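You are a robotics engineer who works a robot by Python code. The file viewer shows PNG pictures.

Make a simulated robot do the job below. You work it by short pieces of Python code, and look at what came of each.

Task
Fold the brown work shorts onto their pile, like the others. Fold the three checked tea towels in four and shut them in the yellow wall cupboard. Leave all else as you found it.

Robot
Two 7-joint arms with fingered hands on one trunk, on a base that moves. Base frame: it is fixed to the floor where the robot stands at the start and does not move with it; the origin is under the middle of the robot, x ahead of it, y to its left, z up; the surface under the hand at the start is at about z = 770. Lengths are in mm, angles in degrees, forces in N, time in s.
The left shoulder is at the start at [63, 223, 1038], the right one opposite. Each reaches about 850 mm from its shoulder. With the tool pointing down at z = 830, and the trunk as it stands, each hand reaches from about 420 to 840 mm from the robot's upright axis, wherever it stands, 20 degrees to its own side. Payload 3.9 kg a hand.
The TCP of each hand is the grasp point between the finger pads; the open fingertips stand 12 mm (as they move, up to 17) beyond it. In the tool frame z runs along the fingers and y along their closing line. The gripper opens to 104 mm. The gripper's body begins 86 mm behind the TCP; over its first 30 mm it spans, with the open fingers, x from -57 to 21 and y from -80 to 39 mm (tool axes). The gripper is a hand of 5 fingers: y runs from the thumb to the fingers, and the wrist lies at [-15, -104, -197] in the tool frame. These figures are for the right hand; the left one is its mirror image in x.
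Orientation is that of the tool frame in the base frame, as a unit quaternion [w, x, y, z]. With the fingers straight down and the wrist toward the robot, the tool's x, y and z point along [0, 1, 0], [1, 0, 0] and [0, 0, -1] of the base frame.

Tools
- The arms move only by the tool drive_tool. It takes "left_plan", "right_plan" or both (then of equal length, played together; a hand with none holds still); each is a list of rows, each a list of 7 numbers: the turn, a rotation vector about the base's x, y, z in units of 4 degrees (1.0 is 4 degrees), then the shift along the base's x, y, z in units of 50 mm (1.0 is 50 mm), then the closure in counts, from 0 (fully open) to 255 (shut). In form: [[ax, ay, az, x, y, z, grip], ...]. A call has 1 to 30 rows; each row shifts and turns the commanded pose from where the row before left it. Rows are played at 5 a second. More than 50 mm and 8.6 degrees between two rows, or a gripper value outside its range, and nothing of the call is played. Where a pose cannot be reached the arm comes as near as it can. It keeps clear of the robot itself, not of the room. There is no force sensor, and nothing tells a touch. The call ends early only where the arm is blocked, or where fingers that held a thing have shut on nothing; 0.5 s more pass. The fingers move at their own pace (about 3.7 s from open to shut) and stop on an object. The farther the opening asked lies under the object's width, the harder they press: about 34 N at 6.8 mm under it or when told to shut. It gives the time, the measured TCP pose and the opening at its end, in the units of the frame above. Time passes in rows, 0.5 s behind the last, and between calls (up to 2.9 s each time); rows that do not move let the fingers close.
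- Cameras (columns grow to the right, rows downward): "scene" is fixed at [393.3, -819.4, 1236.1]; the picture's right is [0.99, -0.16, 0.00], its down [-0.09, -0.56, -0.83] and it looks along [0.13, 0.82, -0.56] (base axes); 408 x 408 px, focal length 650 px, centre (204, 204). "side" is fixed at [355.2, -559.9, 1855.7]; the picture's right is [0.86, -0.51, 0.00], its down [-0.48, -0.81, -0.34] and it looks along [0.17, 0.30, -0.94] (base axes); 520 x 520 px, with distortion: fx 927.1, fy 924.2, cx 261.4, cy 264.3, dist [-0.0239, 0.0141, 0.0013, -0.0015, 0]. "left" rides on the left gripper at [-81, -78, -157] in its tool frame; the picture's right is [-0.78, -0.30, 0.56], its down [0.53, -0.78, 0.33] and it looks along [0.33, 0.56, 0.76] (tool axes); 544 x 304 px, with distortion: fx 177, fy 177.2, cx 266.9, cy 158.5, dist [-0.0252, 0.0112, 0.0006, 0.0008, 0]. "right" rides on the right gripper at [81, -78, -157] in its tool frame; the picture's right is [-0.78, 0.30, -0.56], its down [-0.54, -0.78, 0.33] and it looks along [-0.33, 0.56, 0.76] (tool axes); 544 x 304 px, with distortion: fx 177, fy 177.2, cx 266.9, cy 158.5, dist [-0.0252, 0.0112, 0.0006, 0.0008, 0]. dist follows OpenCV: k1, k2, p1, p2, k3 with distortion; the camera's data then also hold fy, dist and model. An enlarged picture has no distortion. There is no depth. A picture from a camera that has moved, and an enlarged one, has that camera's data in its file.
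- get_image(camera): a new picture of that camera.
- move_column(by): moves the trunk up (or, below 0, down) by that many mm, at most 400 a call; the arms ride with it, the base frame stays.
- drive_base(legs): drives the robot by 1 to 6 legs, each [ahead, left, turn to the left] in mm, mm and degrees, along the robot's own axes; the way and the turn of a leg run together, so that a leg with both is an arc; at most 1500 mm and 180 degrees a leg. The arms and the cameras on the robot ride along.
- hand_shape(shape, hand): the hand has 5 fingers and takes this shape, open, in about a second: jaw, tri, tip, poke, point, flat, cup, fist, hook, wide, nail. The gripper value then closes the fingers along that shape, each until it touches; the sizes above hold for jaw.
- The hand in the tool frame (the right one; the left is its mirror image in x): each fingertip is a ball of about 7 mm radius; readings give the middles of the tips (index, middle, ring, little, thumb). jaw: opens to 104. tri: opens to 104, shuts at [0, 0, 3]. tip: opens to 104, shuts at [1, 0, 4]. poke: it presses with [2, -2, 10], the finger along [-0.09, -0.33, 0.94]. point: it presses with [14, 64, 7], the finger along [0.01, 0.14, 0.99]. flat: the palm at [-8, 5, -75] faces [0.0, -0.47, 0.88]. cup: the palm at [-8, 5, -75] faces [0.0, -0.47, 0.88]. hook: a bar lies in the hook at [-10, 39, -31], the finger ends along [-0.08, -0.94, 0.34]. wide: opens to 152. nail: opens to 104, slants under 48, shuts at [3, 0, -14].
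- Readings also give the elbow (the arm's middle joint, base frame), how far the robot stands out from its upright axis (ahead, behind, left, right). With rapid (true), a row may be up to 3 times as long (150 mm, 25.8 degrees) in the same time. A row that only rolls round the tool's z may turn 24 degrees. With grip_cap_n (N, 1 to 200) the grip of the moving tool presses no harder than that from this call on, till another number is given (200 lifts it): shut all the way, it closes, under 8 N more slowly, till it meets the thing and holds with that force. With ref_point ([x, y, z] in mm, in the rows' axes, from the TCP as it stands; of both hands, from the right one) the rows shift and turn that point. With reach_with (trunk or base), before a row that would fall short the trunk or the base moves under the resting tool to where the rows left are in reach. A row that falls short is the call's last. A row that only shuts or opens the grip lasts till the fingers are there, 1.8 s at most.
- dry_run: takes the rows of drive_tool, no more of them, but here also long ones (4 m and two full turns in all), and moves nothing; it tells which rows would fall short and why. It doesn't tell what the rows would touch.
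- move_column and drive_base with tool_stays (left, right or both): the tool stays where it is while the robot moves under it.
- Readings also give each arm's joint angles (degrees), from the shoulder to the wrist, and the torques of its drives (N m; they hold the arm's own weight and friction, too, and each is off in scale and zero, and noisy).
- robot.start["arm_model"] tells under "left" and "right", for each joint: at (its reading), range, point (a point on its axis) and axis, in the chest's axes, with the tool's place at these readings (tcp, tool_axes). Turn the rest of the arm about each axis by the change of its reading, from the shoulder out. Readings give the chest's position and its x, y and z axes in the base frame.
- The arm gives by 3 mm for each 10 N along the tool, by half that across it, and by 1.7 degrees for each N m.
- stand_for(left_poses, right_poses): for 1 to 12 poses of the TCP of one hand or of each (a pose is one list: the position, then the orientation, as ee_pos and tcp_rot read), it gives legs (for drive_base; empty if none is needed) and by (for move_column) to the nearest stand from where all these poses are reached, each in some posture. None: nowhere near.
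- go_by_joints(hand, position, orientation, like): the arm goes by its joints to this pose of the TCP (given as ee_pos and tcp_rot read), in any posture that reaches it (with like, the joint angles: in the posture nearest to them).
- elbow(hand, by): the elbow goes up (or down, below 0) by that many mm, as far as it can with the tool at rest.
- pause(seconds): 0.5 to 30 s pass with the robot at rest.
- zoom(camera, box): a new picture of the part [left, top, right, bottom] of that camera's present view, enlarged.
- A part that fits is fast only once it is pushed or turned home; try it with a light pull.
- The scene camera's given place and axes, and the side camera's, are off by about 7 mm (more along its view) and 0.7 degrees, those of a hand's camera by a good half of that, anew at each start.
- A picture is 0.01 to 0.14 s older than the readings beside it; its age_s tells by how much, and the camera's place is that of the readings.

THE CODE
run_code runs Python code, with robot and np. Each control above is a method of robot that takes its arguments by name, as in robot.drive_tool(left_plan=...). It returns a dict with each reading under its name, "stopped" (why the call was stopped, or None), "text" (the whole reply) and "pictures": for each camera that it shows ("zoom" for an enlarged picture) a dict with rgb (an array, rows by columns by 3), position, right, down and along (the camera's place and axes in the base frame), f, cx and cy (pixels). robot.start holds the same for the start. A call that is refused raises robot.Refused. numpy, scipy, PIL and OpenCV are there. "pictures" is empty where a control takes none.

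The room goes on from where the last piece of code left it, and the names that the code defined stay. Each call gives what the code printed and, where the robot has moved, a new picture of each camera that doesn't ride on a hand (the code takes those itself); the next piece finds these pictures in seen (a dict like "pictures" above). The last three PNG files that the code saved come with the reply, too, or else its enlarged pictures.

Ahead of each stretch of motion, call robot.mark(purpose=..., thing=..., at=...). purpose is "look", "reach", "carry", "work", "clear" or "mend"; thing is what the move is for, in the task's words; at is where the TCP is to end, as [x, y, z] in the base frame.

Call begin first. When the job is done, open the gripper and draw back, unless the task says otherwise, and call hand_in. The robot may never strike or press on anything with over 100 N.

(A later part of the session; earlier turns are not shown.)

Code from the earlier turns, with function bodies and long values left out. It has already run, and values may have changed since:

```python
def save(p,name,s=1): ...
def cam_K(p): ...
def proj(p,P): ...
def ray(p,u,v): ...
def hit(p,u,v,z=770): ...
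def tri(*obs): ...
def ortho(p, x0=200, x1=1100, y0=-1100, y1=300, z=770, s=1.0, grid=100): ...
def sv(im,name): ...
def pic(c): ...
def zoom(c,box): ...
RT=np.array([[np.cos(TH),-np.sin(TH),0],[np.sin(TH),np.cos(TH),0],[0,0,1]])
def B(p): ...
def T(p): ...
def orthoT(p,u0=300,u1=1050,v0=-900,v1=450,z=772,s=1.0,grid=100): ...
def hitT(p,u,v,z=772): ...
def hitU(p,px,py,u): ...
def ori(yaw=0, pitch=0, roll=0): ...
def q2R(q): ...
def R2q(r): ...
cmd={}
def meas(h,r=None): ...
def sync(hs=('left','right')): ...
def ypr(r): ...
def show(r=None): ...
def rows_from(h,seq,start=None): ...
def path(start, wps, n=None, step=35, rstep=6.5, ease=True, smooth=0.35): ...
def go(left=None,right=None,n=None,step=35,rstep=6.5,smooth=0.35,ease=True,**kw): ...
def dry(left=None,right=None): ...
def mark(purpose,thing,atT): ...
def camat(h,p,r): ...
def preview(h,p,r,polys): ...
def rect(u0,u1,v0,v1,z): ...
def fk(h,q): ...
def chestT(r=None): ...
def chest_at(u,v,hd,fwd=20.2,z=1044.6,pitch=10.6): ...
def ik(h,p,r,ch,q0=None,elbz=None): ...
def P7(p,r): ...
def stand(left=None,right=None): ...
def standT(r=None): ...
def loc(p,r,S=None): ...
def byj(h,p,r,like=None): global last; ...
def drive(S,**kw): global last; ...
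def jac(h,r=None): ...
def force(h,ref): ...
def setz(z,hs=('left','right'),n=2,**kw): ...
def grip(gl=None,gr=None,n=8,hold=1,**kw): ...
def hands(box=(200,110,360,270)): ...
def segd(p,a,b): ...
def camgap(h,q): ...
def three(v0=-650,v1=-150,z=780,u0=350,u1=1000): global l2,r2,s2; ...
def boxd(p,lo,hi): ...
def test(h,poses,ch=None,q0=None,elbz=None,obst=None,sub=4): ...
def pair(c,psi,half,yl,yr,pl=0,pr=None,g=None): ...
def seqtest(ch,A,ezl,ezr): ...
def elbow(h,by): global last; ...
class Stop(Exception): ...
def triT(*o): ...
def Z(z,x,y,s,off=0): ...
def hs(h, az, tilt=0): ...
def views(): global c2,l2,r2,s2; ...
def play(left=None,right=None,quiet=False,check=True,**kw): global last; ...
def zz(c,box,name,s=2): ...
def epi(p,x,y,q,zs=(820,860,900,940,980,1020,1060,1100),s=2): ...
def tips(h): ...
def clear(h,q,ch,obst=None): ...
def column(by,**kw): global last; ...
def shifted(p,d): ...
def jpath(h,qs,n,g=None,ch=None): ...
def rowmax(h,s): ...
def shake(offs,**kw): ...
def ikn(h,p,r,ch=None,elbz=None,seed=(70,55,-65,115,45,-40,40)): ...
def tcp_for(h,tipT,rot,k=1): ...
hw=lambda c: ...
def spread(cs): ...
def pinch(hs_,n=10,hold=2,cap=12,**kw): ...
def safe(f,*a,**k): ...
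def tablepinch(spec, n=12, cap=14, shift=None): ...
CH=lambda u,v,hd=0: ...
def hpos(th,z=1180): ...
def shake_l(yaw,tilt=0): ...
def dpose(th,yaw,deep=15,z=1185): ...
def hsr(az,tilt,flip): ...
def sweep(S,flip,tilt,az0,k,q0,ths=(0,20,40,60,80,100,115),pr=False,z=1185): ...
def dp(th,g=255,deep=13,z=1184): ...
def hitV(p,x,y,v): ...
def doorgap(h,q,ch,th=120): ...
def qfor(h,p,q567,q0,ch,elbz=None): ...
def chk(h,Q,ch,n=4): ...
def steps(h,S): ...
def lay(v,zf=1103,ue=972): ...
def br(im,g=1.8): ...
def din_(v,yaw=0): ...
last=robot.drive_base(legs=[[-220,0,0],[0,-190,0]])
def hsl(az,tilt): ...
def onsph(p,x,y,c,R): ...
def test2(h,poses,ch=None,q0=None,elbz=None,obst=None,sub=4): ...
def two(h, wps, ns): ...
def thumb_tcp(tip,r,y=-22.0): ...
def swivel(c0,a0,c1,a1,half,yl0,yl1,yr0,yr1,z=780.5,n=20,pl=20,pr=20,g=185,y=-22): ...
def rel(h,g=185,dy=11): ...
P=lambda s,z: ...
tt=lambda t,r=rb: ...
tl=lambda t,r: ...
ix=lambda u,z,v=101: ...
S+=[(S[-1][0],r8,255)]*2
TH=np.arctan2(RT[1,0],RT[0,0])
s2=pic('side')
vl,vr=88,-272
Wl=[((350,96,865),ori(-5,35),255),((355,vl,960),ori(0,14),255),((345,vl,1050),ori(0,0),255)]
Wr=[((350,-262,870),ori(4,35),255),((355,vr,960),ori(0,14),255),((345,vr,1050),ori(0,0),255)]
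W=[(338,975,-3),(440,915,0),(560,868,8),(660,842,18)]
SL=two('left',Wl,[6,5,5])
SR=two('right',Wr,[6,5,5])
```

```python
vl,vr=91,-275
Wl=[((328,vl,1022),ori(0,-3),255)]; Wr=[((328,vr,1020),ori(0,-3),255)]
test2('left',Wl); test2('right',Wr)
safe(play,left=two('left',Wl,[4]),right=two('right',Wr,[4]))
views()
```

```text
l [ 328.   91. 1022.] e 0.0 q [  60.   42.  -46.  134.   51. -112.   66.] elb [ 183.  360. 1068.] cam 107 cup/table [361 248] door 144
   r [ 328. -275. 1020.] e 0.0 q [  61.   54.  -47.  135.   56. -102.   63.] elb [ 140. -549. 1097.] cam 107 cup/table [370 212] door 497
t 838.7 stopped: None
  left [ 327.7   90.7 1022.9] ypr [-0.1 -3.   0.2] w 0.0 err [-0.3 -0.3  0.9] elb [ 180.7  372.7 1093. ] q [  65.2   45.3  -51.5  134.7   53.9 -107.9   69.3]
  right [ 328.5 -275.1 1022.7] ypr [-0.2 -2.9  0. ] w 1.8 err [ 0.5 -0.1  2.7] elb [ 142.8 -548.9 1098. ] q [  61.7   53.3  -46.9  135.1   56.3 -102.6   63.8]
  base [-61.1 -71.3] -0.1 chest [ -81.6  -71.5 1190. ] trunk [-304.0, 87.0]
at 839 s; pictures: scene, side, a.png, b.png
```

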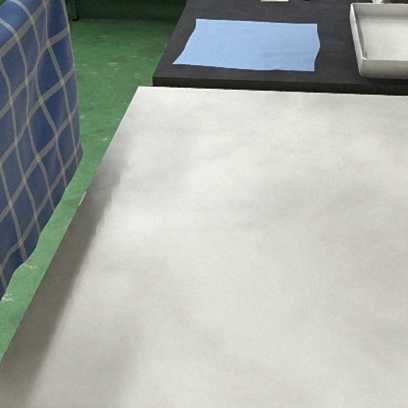

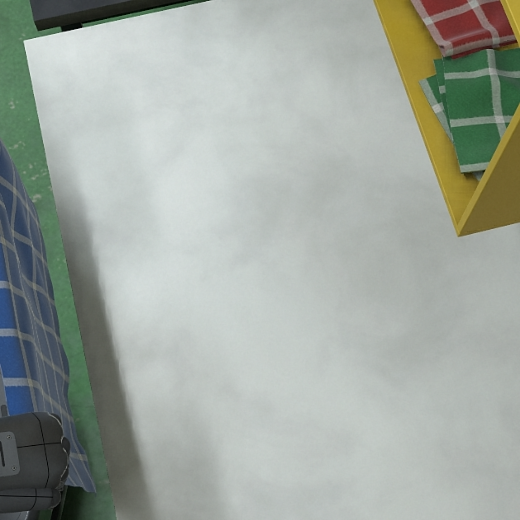

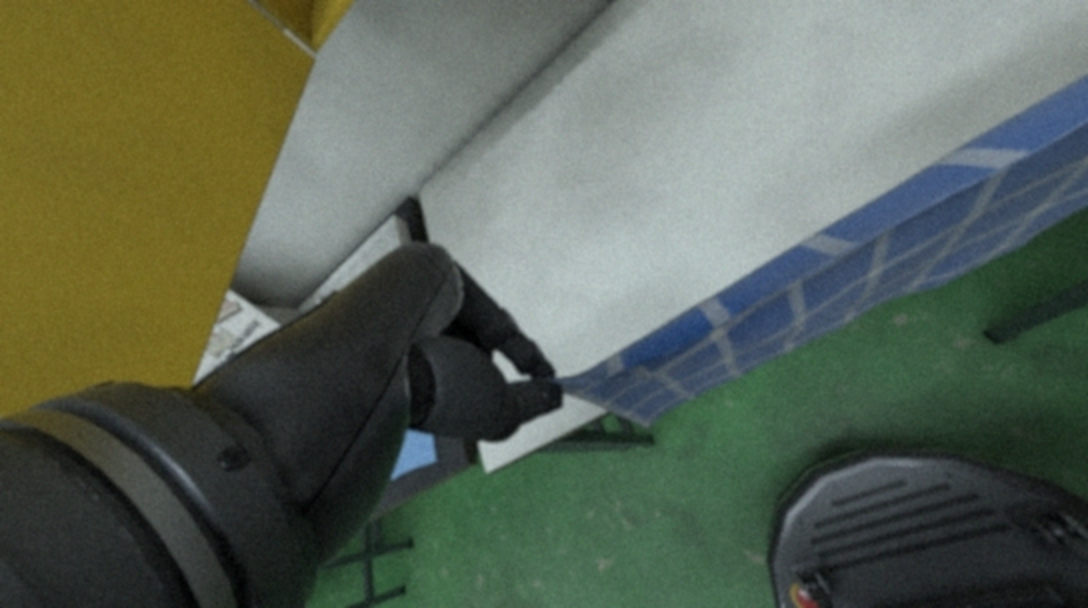

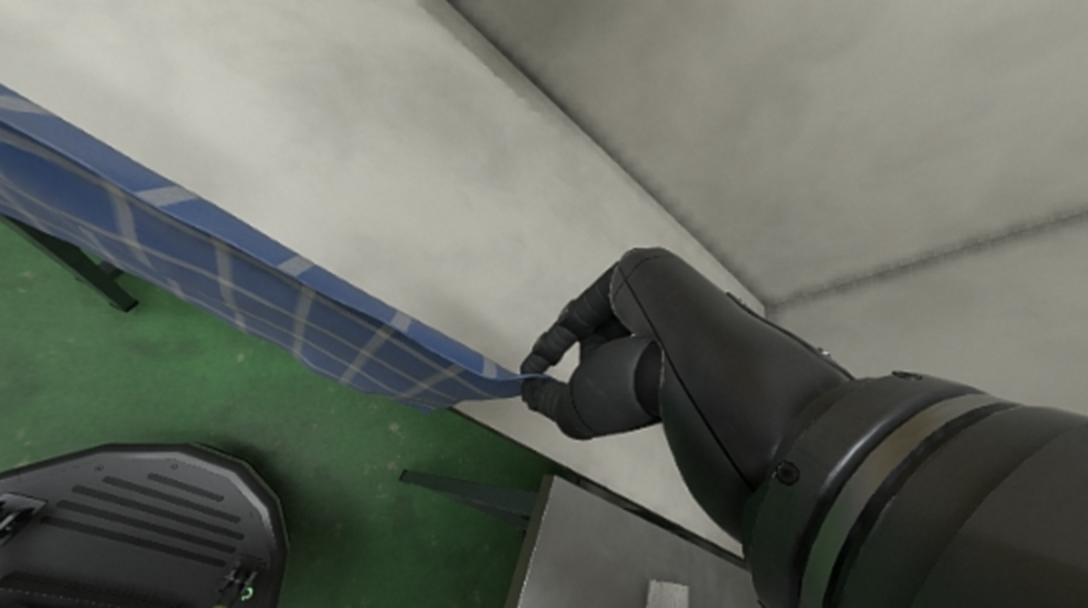

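```python
mark('work','blue tea towel: lay it flat for the first fold',(660,85,842))
W=[(333,972,-2,0),(440,915,0,-3),(560,868,8,-7),(660,842,18,-10)]
SL=two('left',[((u,92+dv,z),ori(0,p),255) for u,z,p,dv in W],[4,6,6,6]); SR=two('right',[((u,-276+dv,z-2),ori(0,p),255) for u,z,p,dv in W],[4,6,6,6])
safe(play,left=SL,right=SR)
views(); sv(orthoT(s2,380,760,-380,140,774,2,50),'c.png')
```

```text
t 844.2 stopped: None
  left [660.4  81.3 842.1] ypr [-0.1 18.   0. ] w 0.0 err [ 0.4 -0.7  0.1] elb [ 234.   242.4 1036. ] q [ 61.   19.4 -64.7  56.5  18.1 -42.1  52.1]
  right [ 661.  -285.5  842.3] ypr [ 0.3 17.9  0. ] w 1.8 err [1.  0.5 2.3] elb [ 218.  -412.7 1030. ] q [ 58.3  23.9 -57.6  56.6  22.9 -38.8  41.4]
  base [-61.1 -71.3] -0.1 chest [ -79.2  -71.6 1189.6] trunk [-304.0, 87.0]
at 845 s; pictures: scene, side, a.png, b.png, c.png
```

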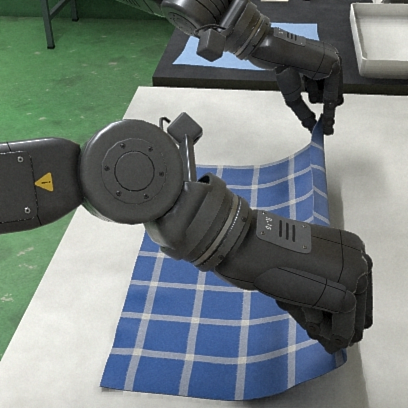

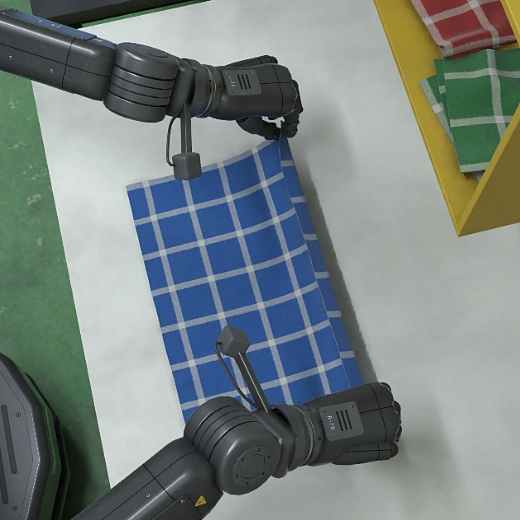

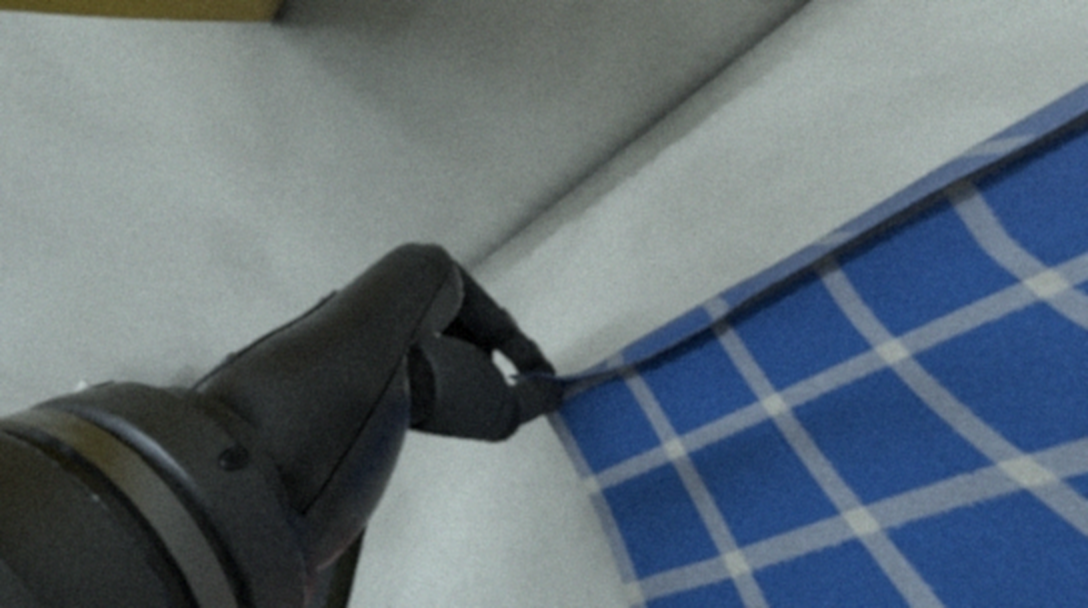

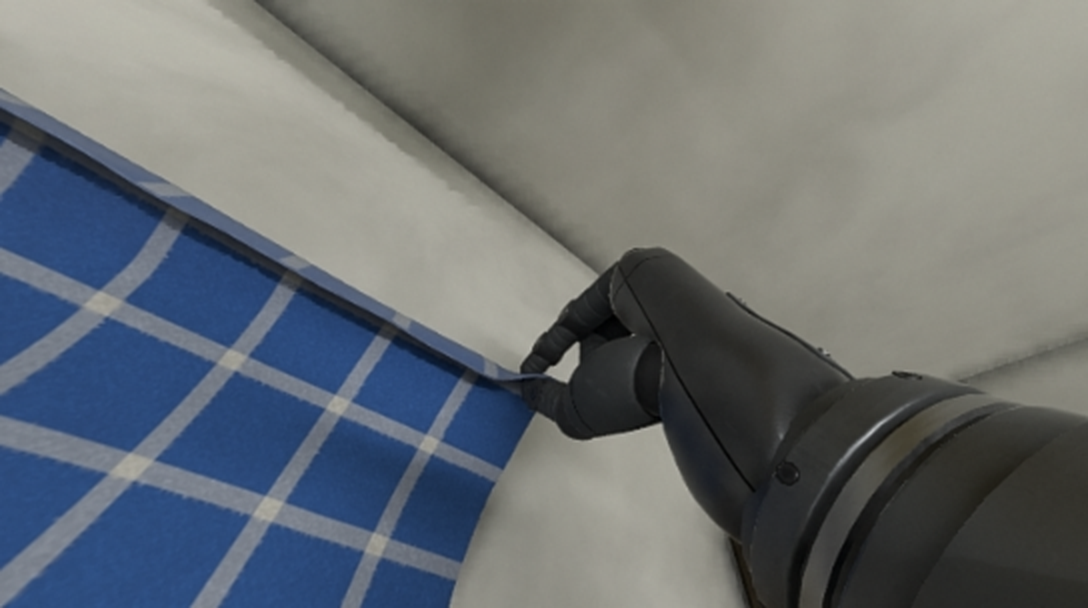

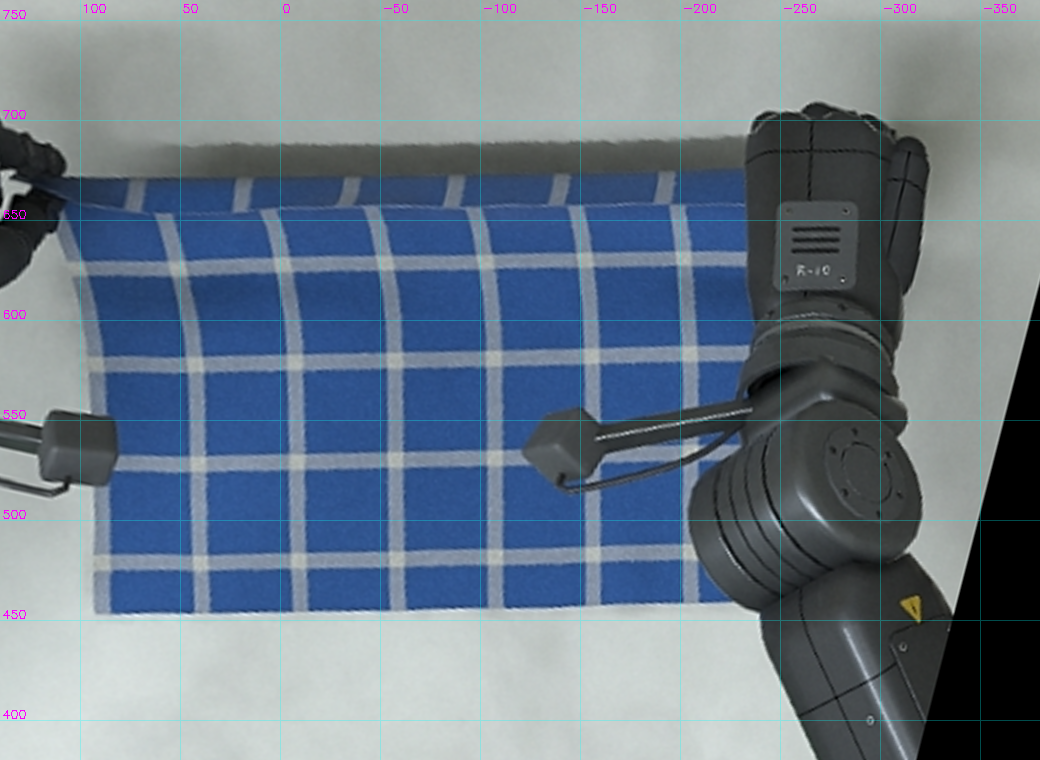

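```python
mark('work','blue tea towel: first fold',(469,77,792))
SL=two('left',[((595,80,845),ori(1,24),255),((532,78.5,836),ori(1,32),255),((488,77.5,816),ori(1,37),255)],[5,5,4])
SR=two('right',[((598,-287,843),ori(1,24),255),((537,-288.5,834),ori(1,32),255),((493,-289.5,814),ori(1,37),255)],[5,5,4])
test2('right',[SR[-1],((473,-290,791),ori(1,39),255)])
safe(play,left=SL,right=SR)
views(); sv(orthoT(s2,380,760,-380,140,774,2,50),'c.png')
```

```text
r [ 493. -290.  814.] e 0.0 q [ 17.  37. -40. 100. -28. -38.  72.] elb [  44. -481.  935.] cam 107 cup/table [213  50] door 423
   r [ 473. -290.  791.] e 0.0 q [ 11.  35. -37.  99. -39. -35.  78.] elb [  17. -472.  921.] cam 107 cup/table [351  32] door 524
t 847.8 stopped: None
  left [487.8  76.8 817.1] ypr [ 0.9 37.   0.2] w 0.0 err [-0.2 -0.7  1.1] elb [104.2 327.8 953. ] q [ 31.4  35.8 -62.7 101.  -31.5 -56.4  85.1]
  right [ 493.6 -289.1  817.1] ypr [ 1.  37.3  0.1] w 1.8 err [0.6 0.4 3.1] elb [  53.7 -492.4  946. ] q [ 20.4  39.6 -44.9 100.4 -28.9 -40.5  76.8]
  base [-61.1 -71.3] -0.1 chest [ -81.7  -71.7 1189.1] trunk [-304.0, 87.0]
at 848 s; pictures: scene, side, a.png, b.png, c.png
```

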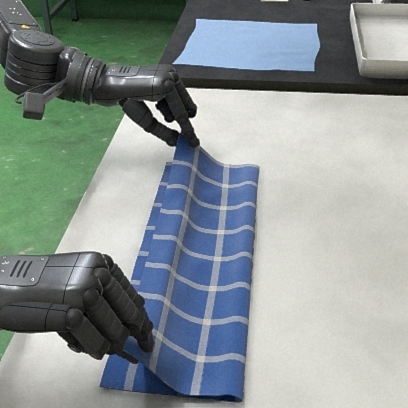

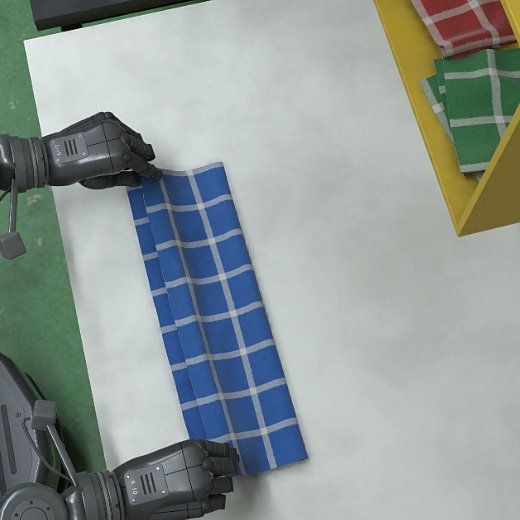

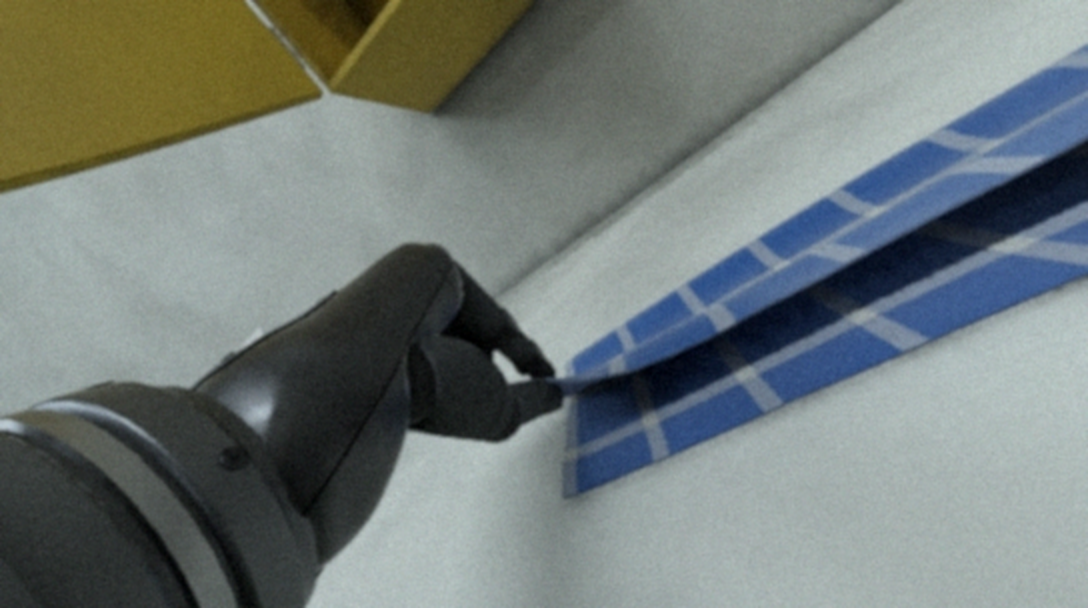

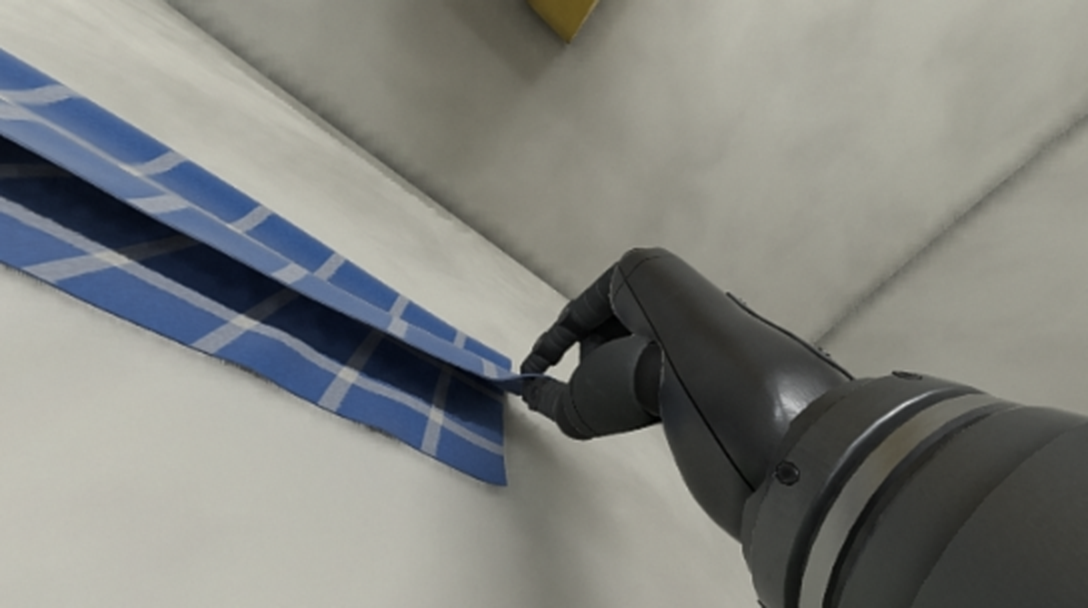

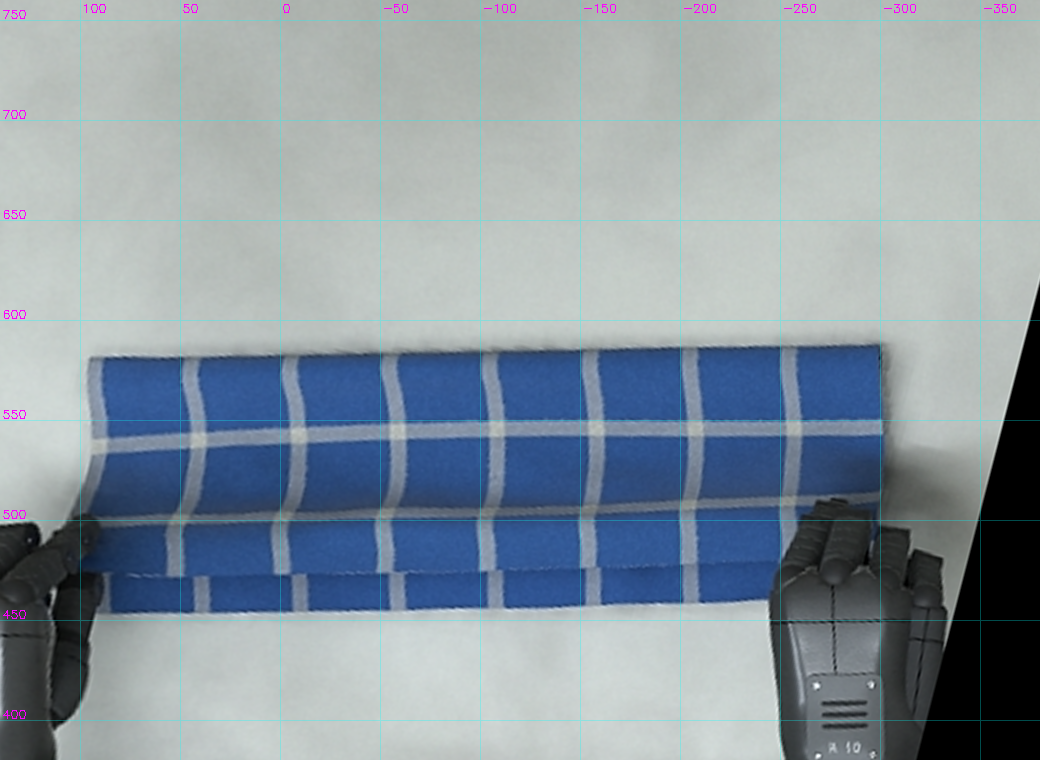

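```python
SL=two('left',[((467,77,791),ori(1,39),255)],[5]); SR=two('right',[((472,-290,789),ori(1,39),255)],[5])
safe(play,left=SL,right=SR)
s2=pic('side'); sv(orthoT(s2,380,760,-380,140,778,2,50),'c.png')
```

```text
t 849.4 stopped: None
  left [466.2  76.6 791.9] ypr [ 0.8 38.9  0.1] w 0.0 err [-0.8 -0.4  0.9] elb [ 83.6 327.  941. ] q [ 26.4  35.5 -63.   99.9 -40.6 -55.7  90.7]
  right [ 472.1 -289.8  791. ] ypr [ 1.1 39.1 -0.1] w 1.8 err [0.1 0.2 2. ] elb [  28.2 -487.3  933. ] q [ 14.2  38.3 -43.   99.4 -40.2 -38.   83.8]
  base [-61.1 -71.3] -0.1 chest [ -81.9  -71.6 1189.5] trunk [-304.0, 87.0]
at 849 s; pictures: scene, side, c.png
```

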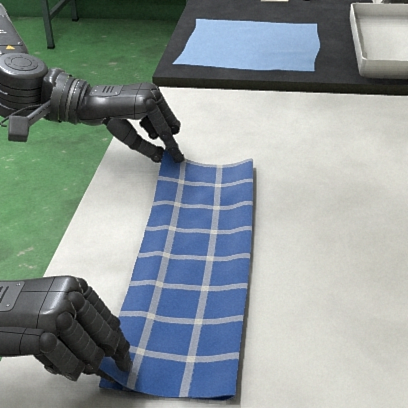

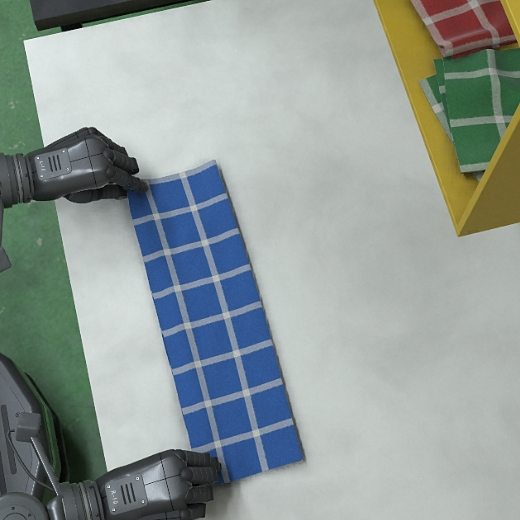

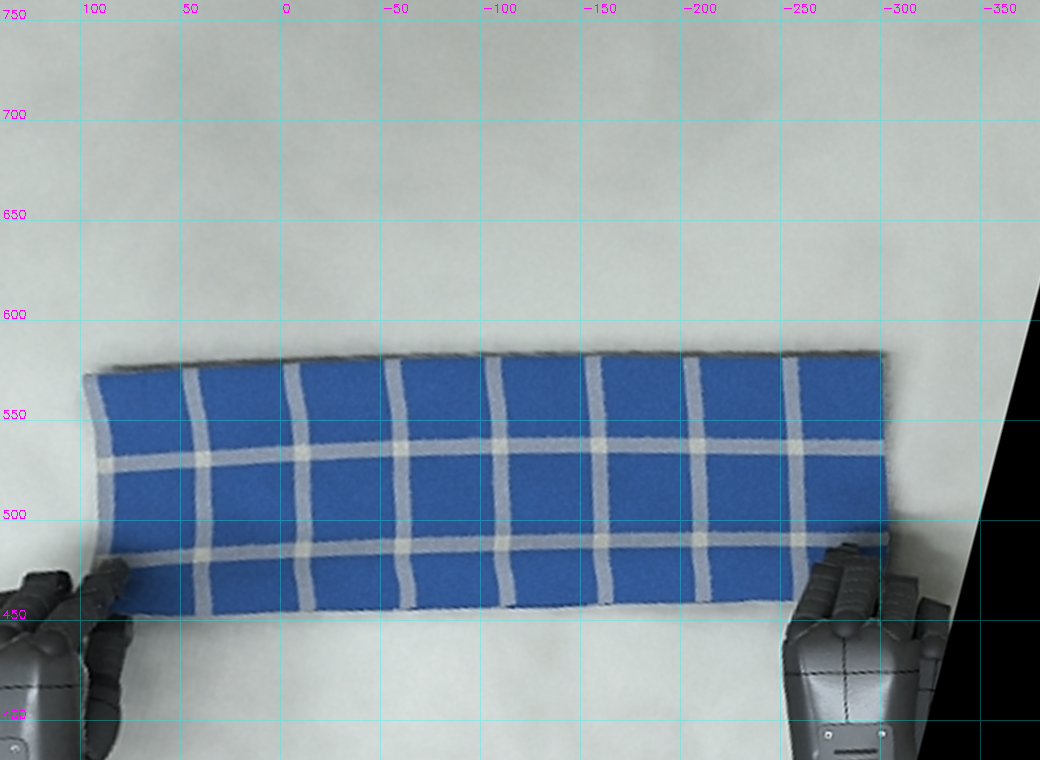

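```python
mark('clear','blue tea towel',(425,10,850))
S={}
for h,yaw2,pit,end in (('left',15,28,(428,5,848)),('right',38,22,(438,-285,848))):
    a_=rel(h); p,r,g=a_[-1]; bk=np.array([-1.,0,0])
    S[h]=a_+path(a_[-1],[(p+bk*42+[0,0,6],r,g),(end,ori(yaw2,pit),g)],8)
safe(play,**S,quiet=True)
mark('reach','blue tea towel: press to turn the strip',(535,-230,790))
drive((30,-20,0))
s2=pic('side'); sv(orthoT(s2,380,760,-380,140,776,2,50),'c.png')
```

```text
t 855.0 stopped: None
  left [518.8  54.5 848.8] ypr [15.2 28.2  0.3] w 27.2 err [0. 0. 0.] elb [208. 289. 915.] q [ 29.8  18.5 -61.1 108.5 -29.5 -88.8  73.3]
  right [ 531.  -233.8  850.6] ypr [38.  22.1  0.2] w 28.0 err [0. 0. 0.] elb [ 196.5 -529.3 1121. ] q [ 67.9  63.8 -96.1 104.2  33.9  -9.3  41.2]
  base [ 32.1 -22.6] -0.1 chest [   9.7  -22.7 1189.6] trunk [-304.0, 87.0]
at 855 s; pictures: scene, side, c.png
```

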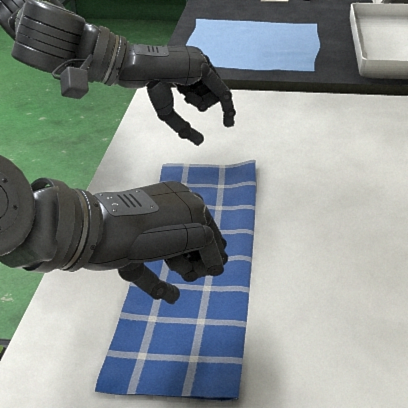

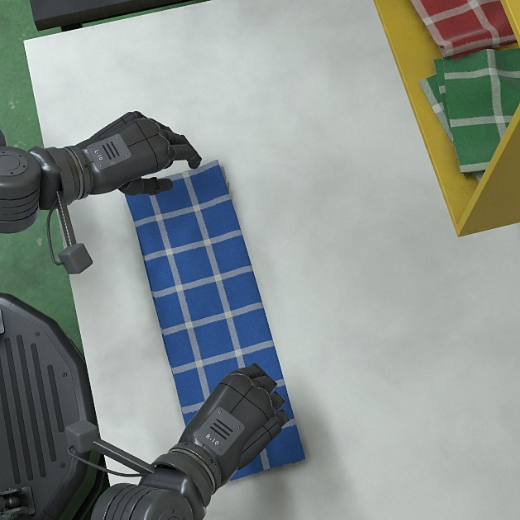

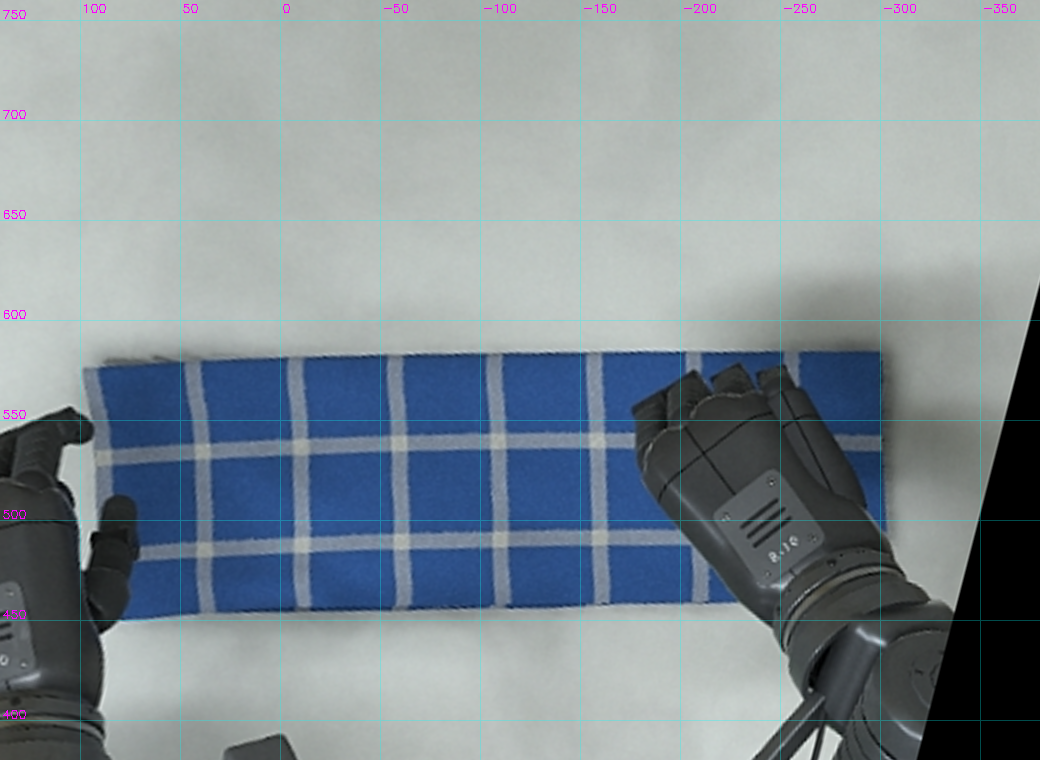

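```python
SL,SR=swivel((520,-108),1,(520,-145),-72,138,15,-36,42,0,pl=28,pr=22,z=777.8,n=22)
test2('left',SL[::6]+[SL[-1]]); test2('right',SR[::6]+[SR[-1]])
up=np.array([0,0,1.])
go(left=[(SL[0][0]+up*25,SL[0][1],185),(SL[0][0]+up*9,SL[0][1],185)],right=[(SR[0][0]+up*25,SR[0][1],185),(SR[0][0]+up*9,SR[0][1],185)],n=4,quiet=True)
ref=last
play(left=[(SL[0][0]+up*4,SL[0][1],185),SL[0]],right=[(SR[0][0]+up*4,SR[0][1],185),SR[0]])
print(force('left',ref),force('right',ref)); print(tips('left')[4],tips('right')[4])
```

```text
l [535.  35. 791.] e 0.0 q [ 29.  14. -64.  95. -33. -81.  80.] elb [205. 266. 907.] cam 107 cup/table [277  45] door 206
   l [573.  19. 791.] e 0.0 q [ 34.  17. -64.  91. -26. -67.  77.] elb [227. 278. 924.] cam 107 cup/table [263  45] door 185
   l [626. -27. 791.] e 0.0 q [ 43.  15. -67.  78. -15. -45.  70.] elb [268. 270. 953.] cam 107 cup/table [224  45] door 139
   l [658. -85. 791.] e 0.0 q [ 53.  10. -76.  62.  -1. -24.  62.] elb [308. 237. 990.] cam 107 cup/table [201  45] door 105
   l [ 666. -113.  791.] e 0.0 q [ 59.   6. -83.  53.   7. -15.  59.] elb [ 325.  214. 1012.] cam 107 cup/table [195  45] door 98
   r [ 537. -233.  789.] e 0.0 q [  64.   58. -100.   92.   32.    1.   39.] elb [ 217. -510. 1098.] cam 107 cup/table [251  49] door 457
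   r [ 501. -239.  789.] e 0.0 q [ 36.  62. -69. 104.  17. -14.  46.] elb [ 152. -523. 1051.] cam 107 cup/table [283  49] door 478
   r [ 450. -228.  789.] e 0.0 q [ 12.  58. -49. 118.  -8. -35.  64.] elb [  95. -513. 1008.] cam 107 cup/table [317  49] door 495
   r [ 417. -202.  789.] e 0.0 q [  4.  48. -47. 125. -21. -56.  69.] elb [  72. -478.  960.] cam 107 cup/table [357  49] door 478
   r [ 408. -188.  789.] e 0.0 q [  3.  42. -48. 126. -26. -64.  69.] elb [  66. -453.  937.] cam 107 cup/table [380  49] door 457
t 857.7 stopped: None
  left [535.4  35.3 792.6] ypr [15.3 28.1 -0. ] w 27.2 err [0.4 0.6 1.8] elb [202.3 265.5 906. ] q [ 28.4  14.3 -62.4  95.7 -33.4 -80.9  79.7]
  right [ 536.4 -232.6  790.6] ypr [42.  22.1 -0.1] w 28.0 err [-0.3  0.5  1.8] elb [ 215.3 -511.4 1098. ] q [ 63.9  57.9 -99.3  93.1  33.5   0.3  37.3]
  base [ 32.  -22.6] -0.1 chest [   9.2  -22.6 1189.7] trunk [-304.0, 87.0]
[-0.9  0.6  4.2] [-2.1 -1.5  4.7]
[519.   30.9 780.4] [ 522.6 -245.   780.3]
at 858 s; pictures: scene, side
```

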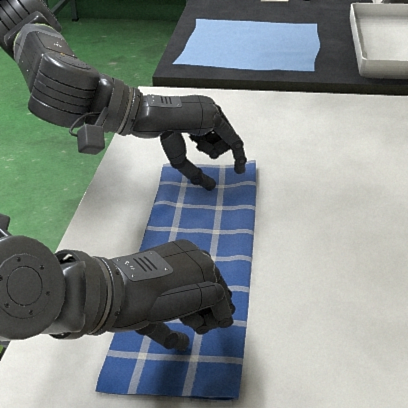

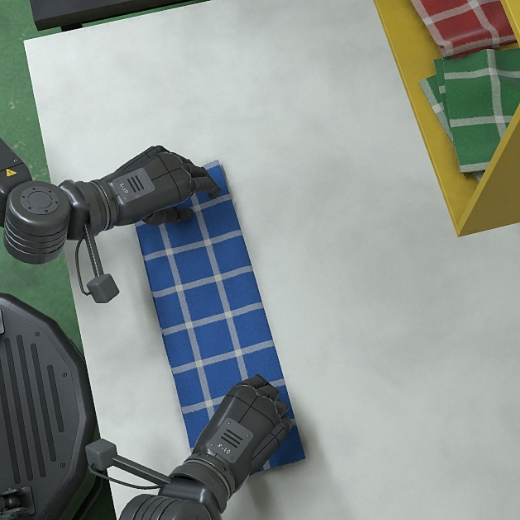

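```python
mark('work','blue tea towel: turn the strip for the second fold',SR[-1][0])
SL2,SR2=swivel((520,-108),1,(520,-145),-72,139,15,-36,42,0,pl=28,pr=22,z=777.8,n=22)
safe(play,left=SL2[1:],right=SR2[1:])
views(); sv(orthoT(s2,280,760,-380,140,776,2,50),'c.png')
```

```text
t 862.7 stopped: None
  left [ 667.  -111.   793.3] ypr [-35.9  27.7   0. ] w 28.8 err [0.3 1.7 2.5] elb [ 325.6  216.8 1012. ] q [ 58.5   6.1 -81.7  53.5   9.9 -15.7  55.2]
  right [ 406.8 -188.7  791.5] ypr [-0.1 22.3 -0. ] w 29.2 err [-0.3 -0.7  2.7] elb [  41.4 -435.6  922. ] q [ -3.   37.9 -40.9 126.9 -25.9 -61.6  62.8]
  base [ 32.  -22.6] -0.1 chest [   8.9  -22.  1189.7] trunk [-304.0, 87.0]
at 863 s; pictures: scene, side, a.png, b.png, c.png
```

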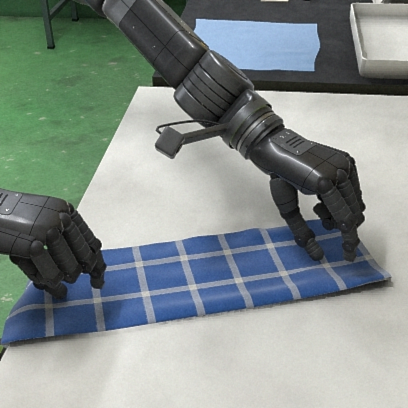

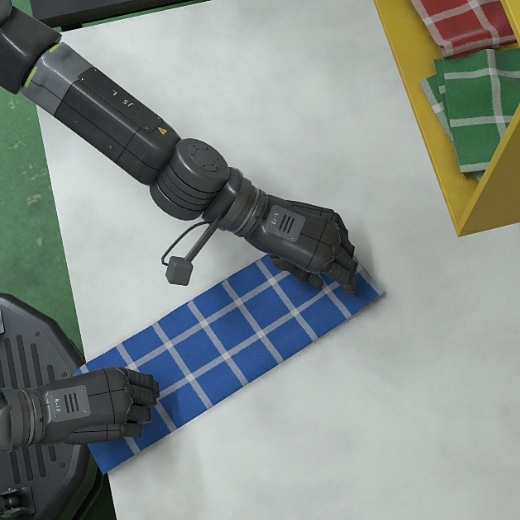

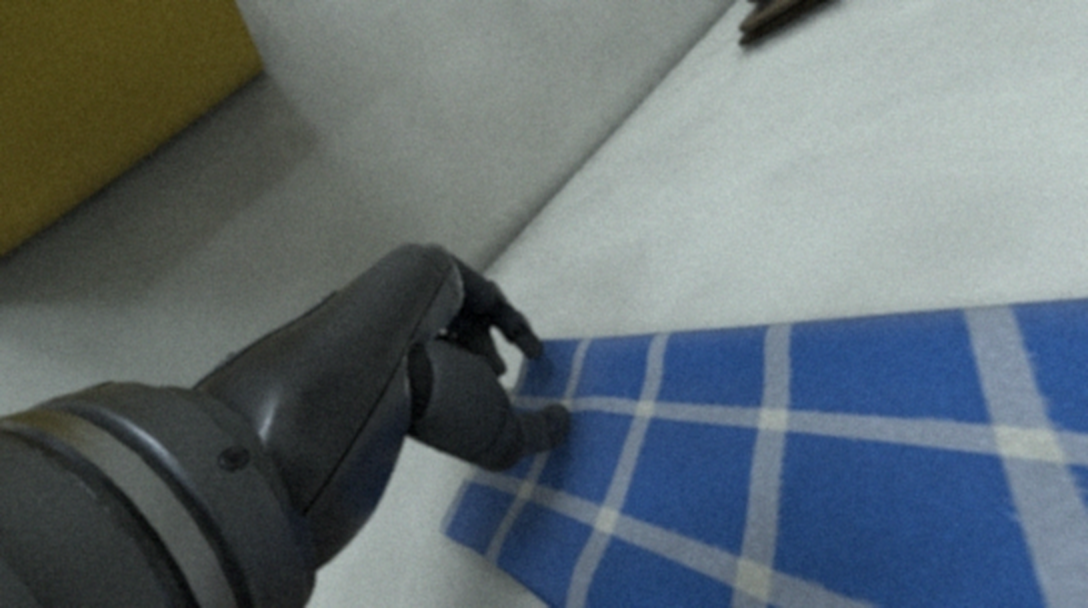

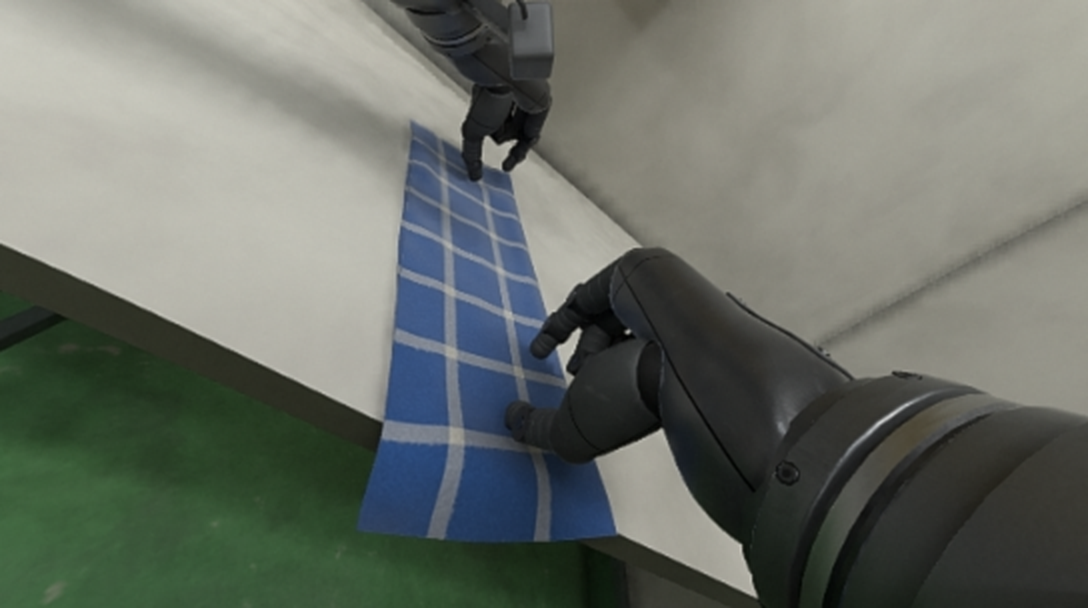

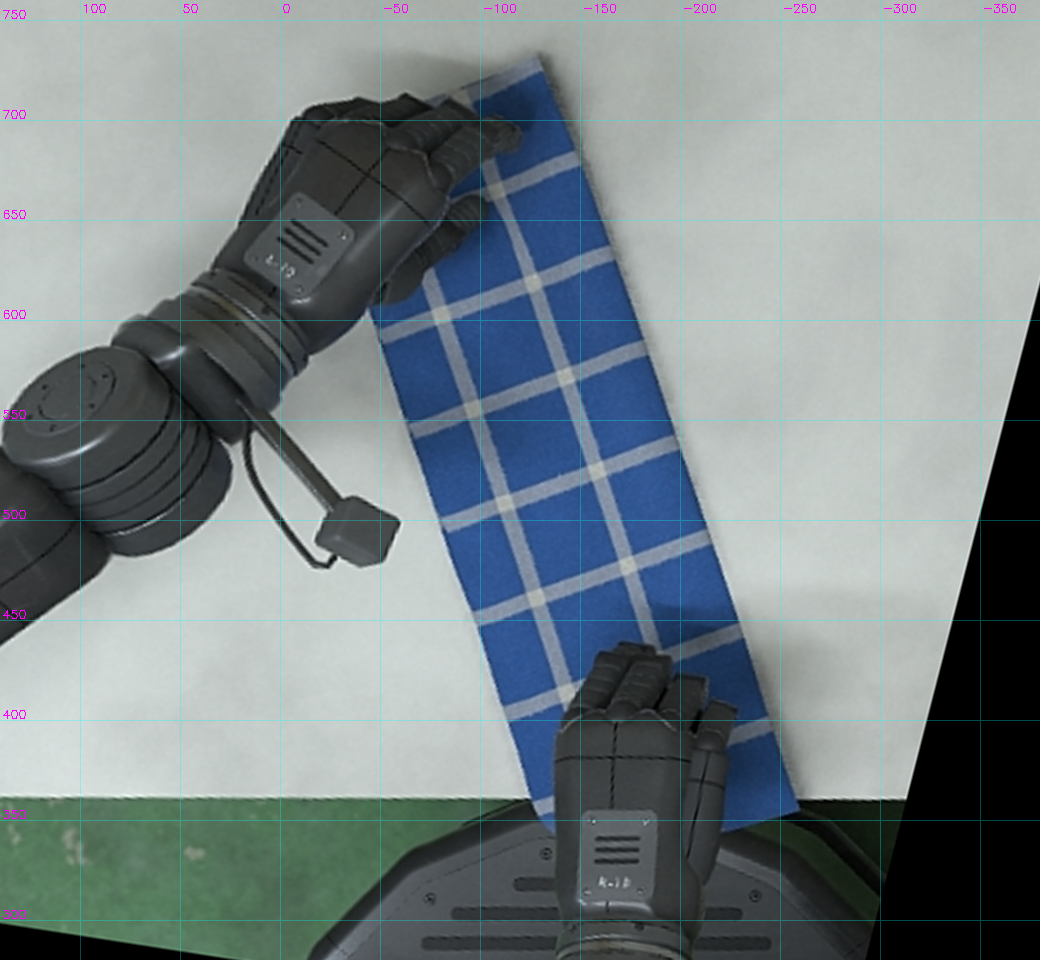

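```python
az=19.1; a=np.radians(az); d=np.array([np.cos(a),np.sin(a),0]); E0=np.array([335,-204.5,0.])
mark('reach','blue tea towel: near end of the strip',P(14,775))
W=[(cmd['right'][0]+[-10,-4,35],ori(8,30),170),(P(-25,815),ori(az,48),150),(P(-26,778),ori(az,60),150)]
test2('right',W)
safe(go,right=W,n=11)
zr=zz('right',[170,110,330,250],'c.png',2); zs=zz('side',[45,365,165,485],'a.png',2); print(tips('right')[[0,4]])
```

```text
r [ 397. -192.  824.] e 0.0 q [ -8.  46. -39. 131. -31. -50.  67.] elb [  23. -470.  953.] cam 107 cup/table [388  46] door 464
   r [ 311. -213.  815.] e 0.0 q [-31.  57. -36. 124. -99. -41. 126.] elb [ -43. -510. 1021.] cam 107 cup/table [419  78] door 513
   r [ 310. -213.  778.] e 0.0 q [ -23.   50.  -46.  106. -122.  -55.  145.] elb [ -33. -485.  983.] cam 107 cup/table [508  46] door 569
t 865.4 stopped: None
  left [ 667.  -111.4  793.2] ypr [-35.9  27.7   0. ] w 29.0 err [0.2 1.2 2.4] elb [ 325.6  216.8 1012. ] q [ 58.4   6.1 -81.5  53.4   9.7 -15.6  55.2]
  right [ 309.9 -212.   778.2] ypr [18.9 60.1  0. ] w 42.0 err [-0.5  1.   0.2] elb [ -50.1 -475.5  978. ] q [ -27.1   47.1  -39.9  106.5 -126.   -51.7  147.4]
  base [ 32.  -22.6] -0.1 chest [   8.7  -22.4 1189.7] trunk [-304.0, 87.0]
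[[ 326.1 -205.6  800.9]
 [ 298.4 -216.8  752.1]]
at 865 s; pictures: scene, side, c.png, a.png
```

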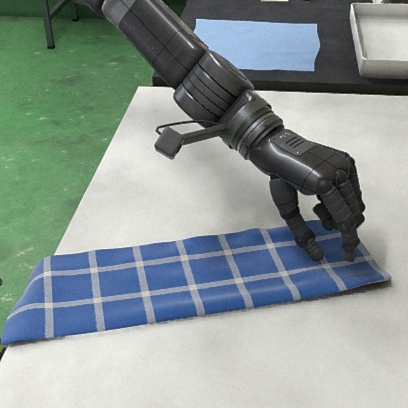

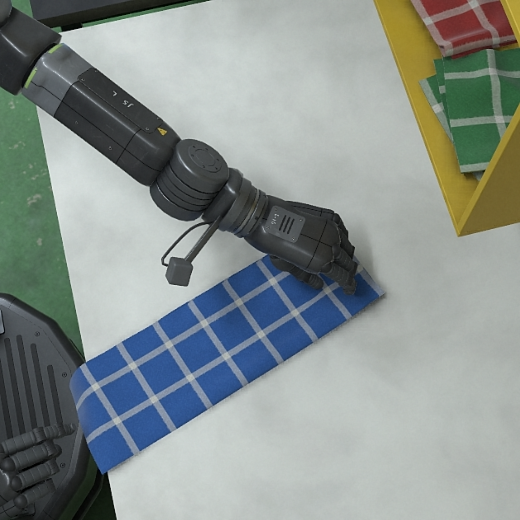

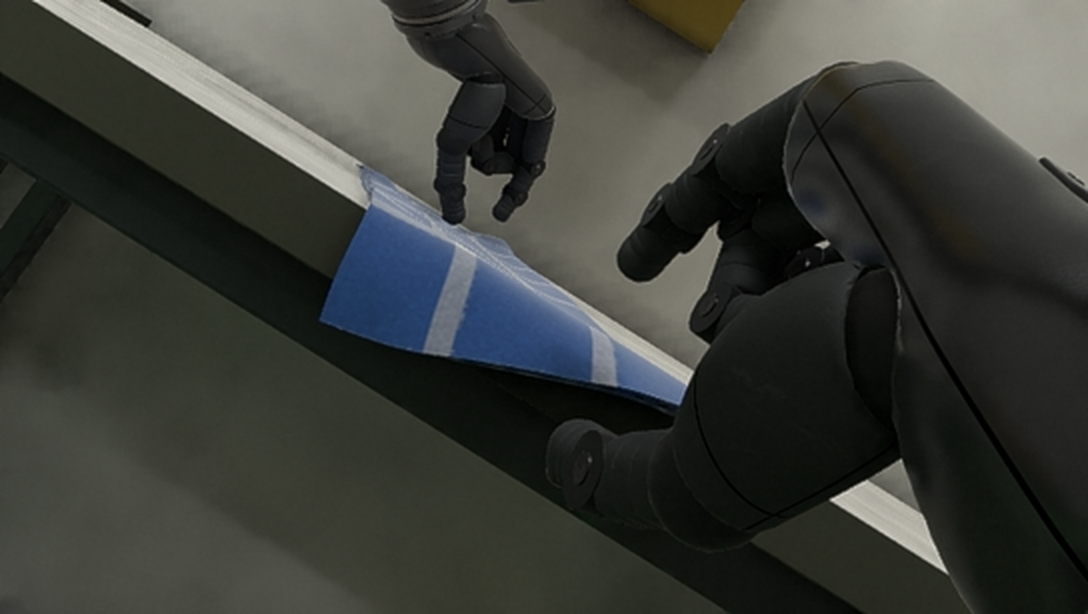

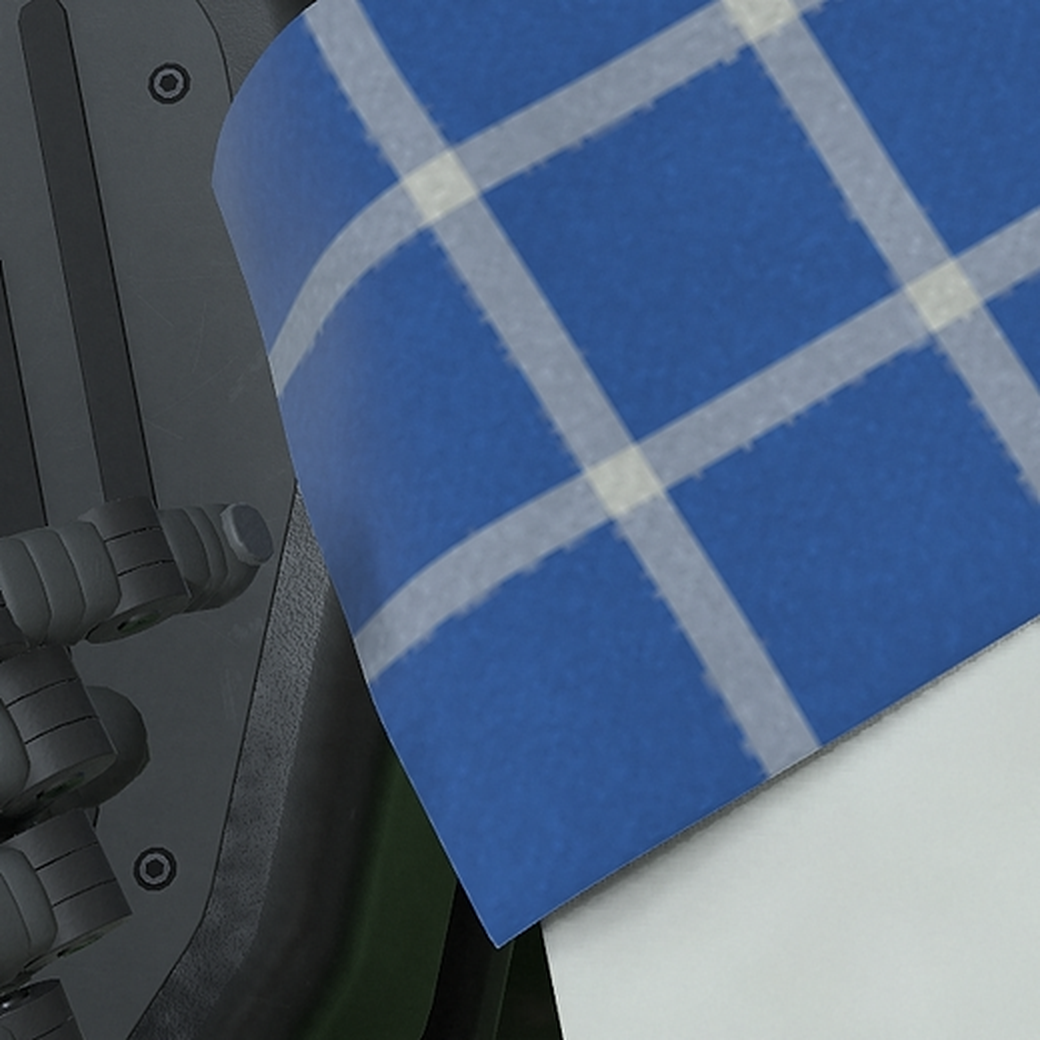

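```python
A1=triT((zs,275/2,375/2),(zr,437/2,355/2)); A2=triT((zs,362/2,660/2),(zr,604/2,385/2)); print(A1,A2)
m_=A1[0]+0.62*(A2[0]-A1[0])+[0,-1.5,0]; print(m_)
r_=ori(az,60); vq=m_[1]+(351-m_[0])*np.tan(a); zq=m_[2]+5
S=path(cmd['right'],[((330,vq-7,zq+1),r_,150),((351,vq,zq),r_,150)],5,smooth=0.2)
S+=[(np.array([351-3*i/6,vq-1.0*i/6,zq+(775-zq)*i/6]),r_,150+105*i/6) for i in range(1,7)]; S+=[S[-1]]*3
safe(play,right=S,grip_cap_n=14); cmd['right']=S[-1]
zr=zz('right',[170,110,330,250],'c.png',2); zs=zz('side',[45,365,165,485],'a.png',2); print(tips('right')[[0,4]])
```

```text
(array([ 336.7, -171.9,  750.8]), [1.1, 1.1]) (array([ 343.3, -216.8,  767.6]), [0.7, 0.7])
[ 340.8 -201.2  761.2]
t 868.8 stopped: None
  left [ 667.  -111.8  793.2] ypr [-35.9  27.7   0. ] w 29.5 err [0.2 0.8 2.4] elb [ 325.9  215.8 1011. ] q [ 58.4   6.  -81.5  53.4   9.7 -15.6  55.2]
  right [ 347.6 -198.9  776.5] ypr [18.9 60.1 -0.1] w 0.0 err [-0.4 -0.2  1.5] elb [ -35.8 -460.   957. ] q [ -21.8   43.5  -39.1  104.8 -125.   -45.9  147. ]
  base [ 32.  -22.6] -0.1 chest [   8.7  -22.4 1189.5] trunk [-304.0, 87.0]
[[ 354.1 -193.3  780.7]
 [ 345.8 -198.1  766.9]]
at 869 s; pictures: scene, side, c.png, a.png
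```

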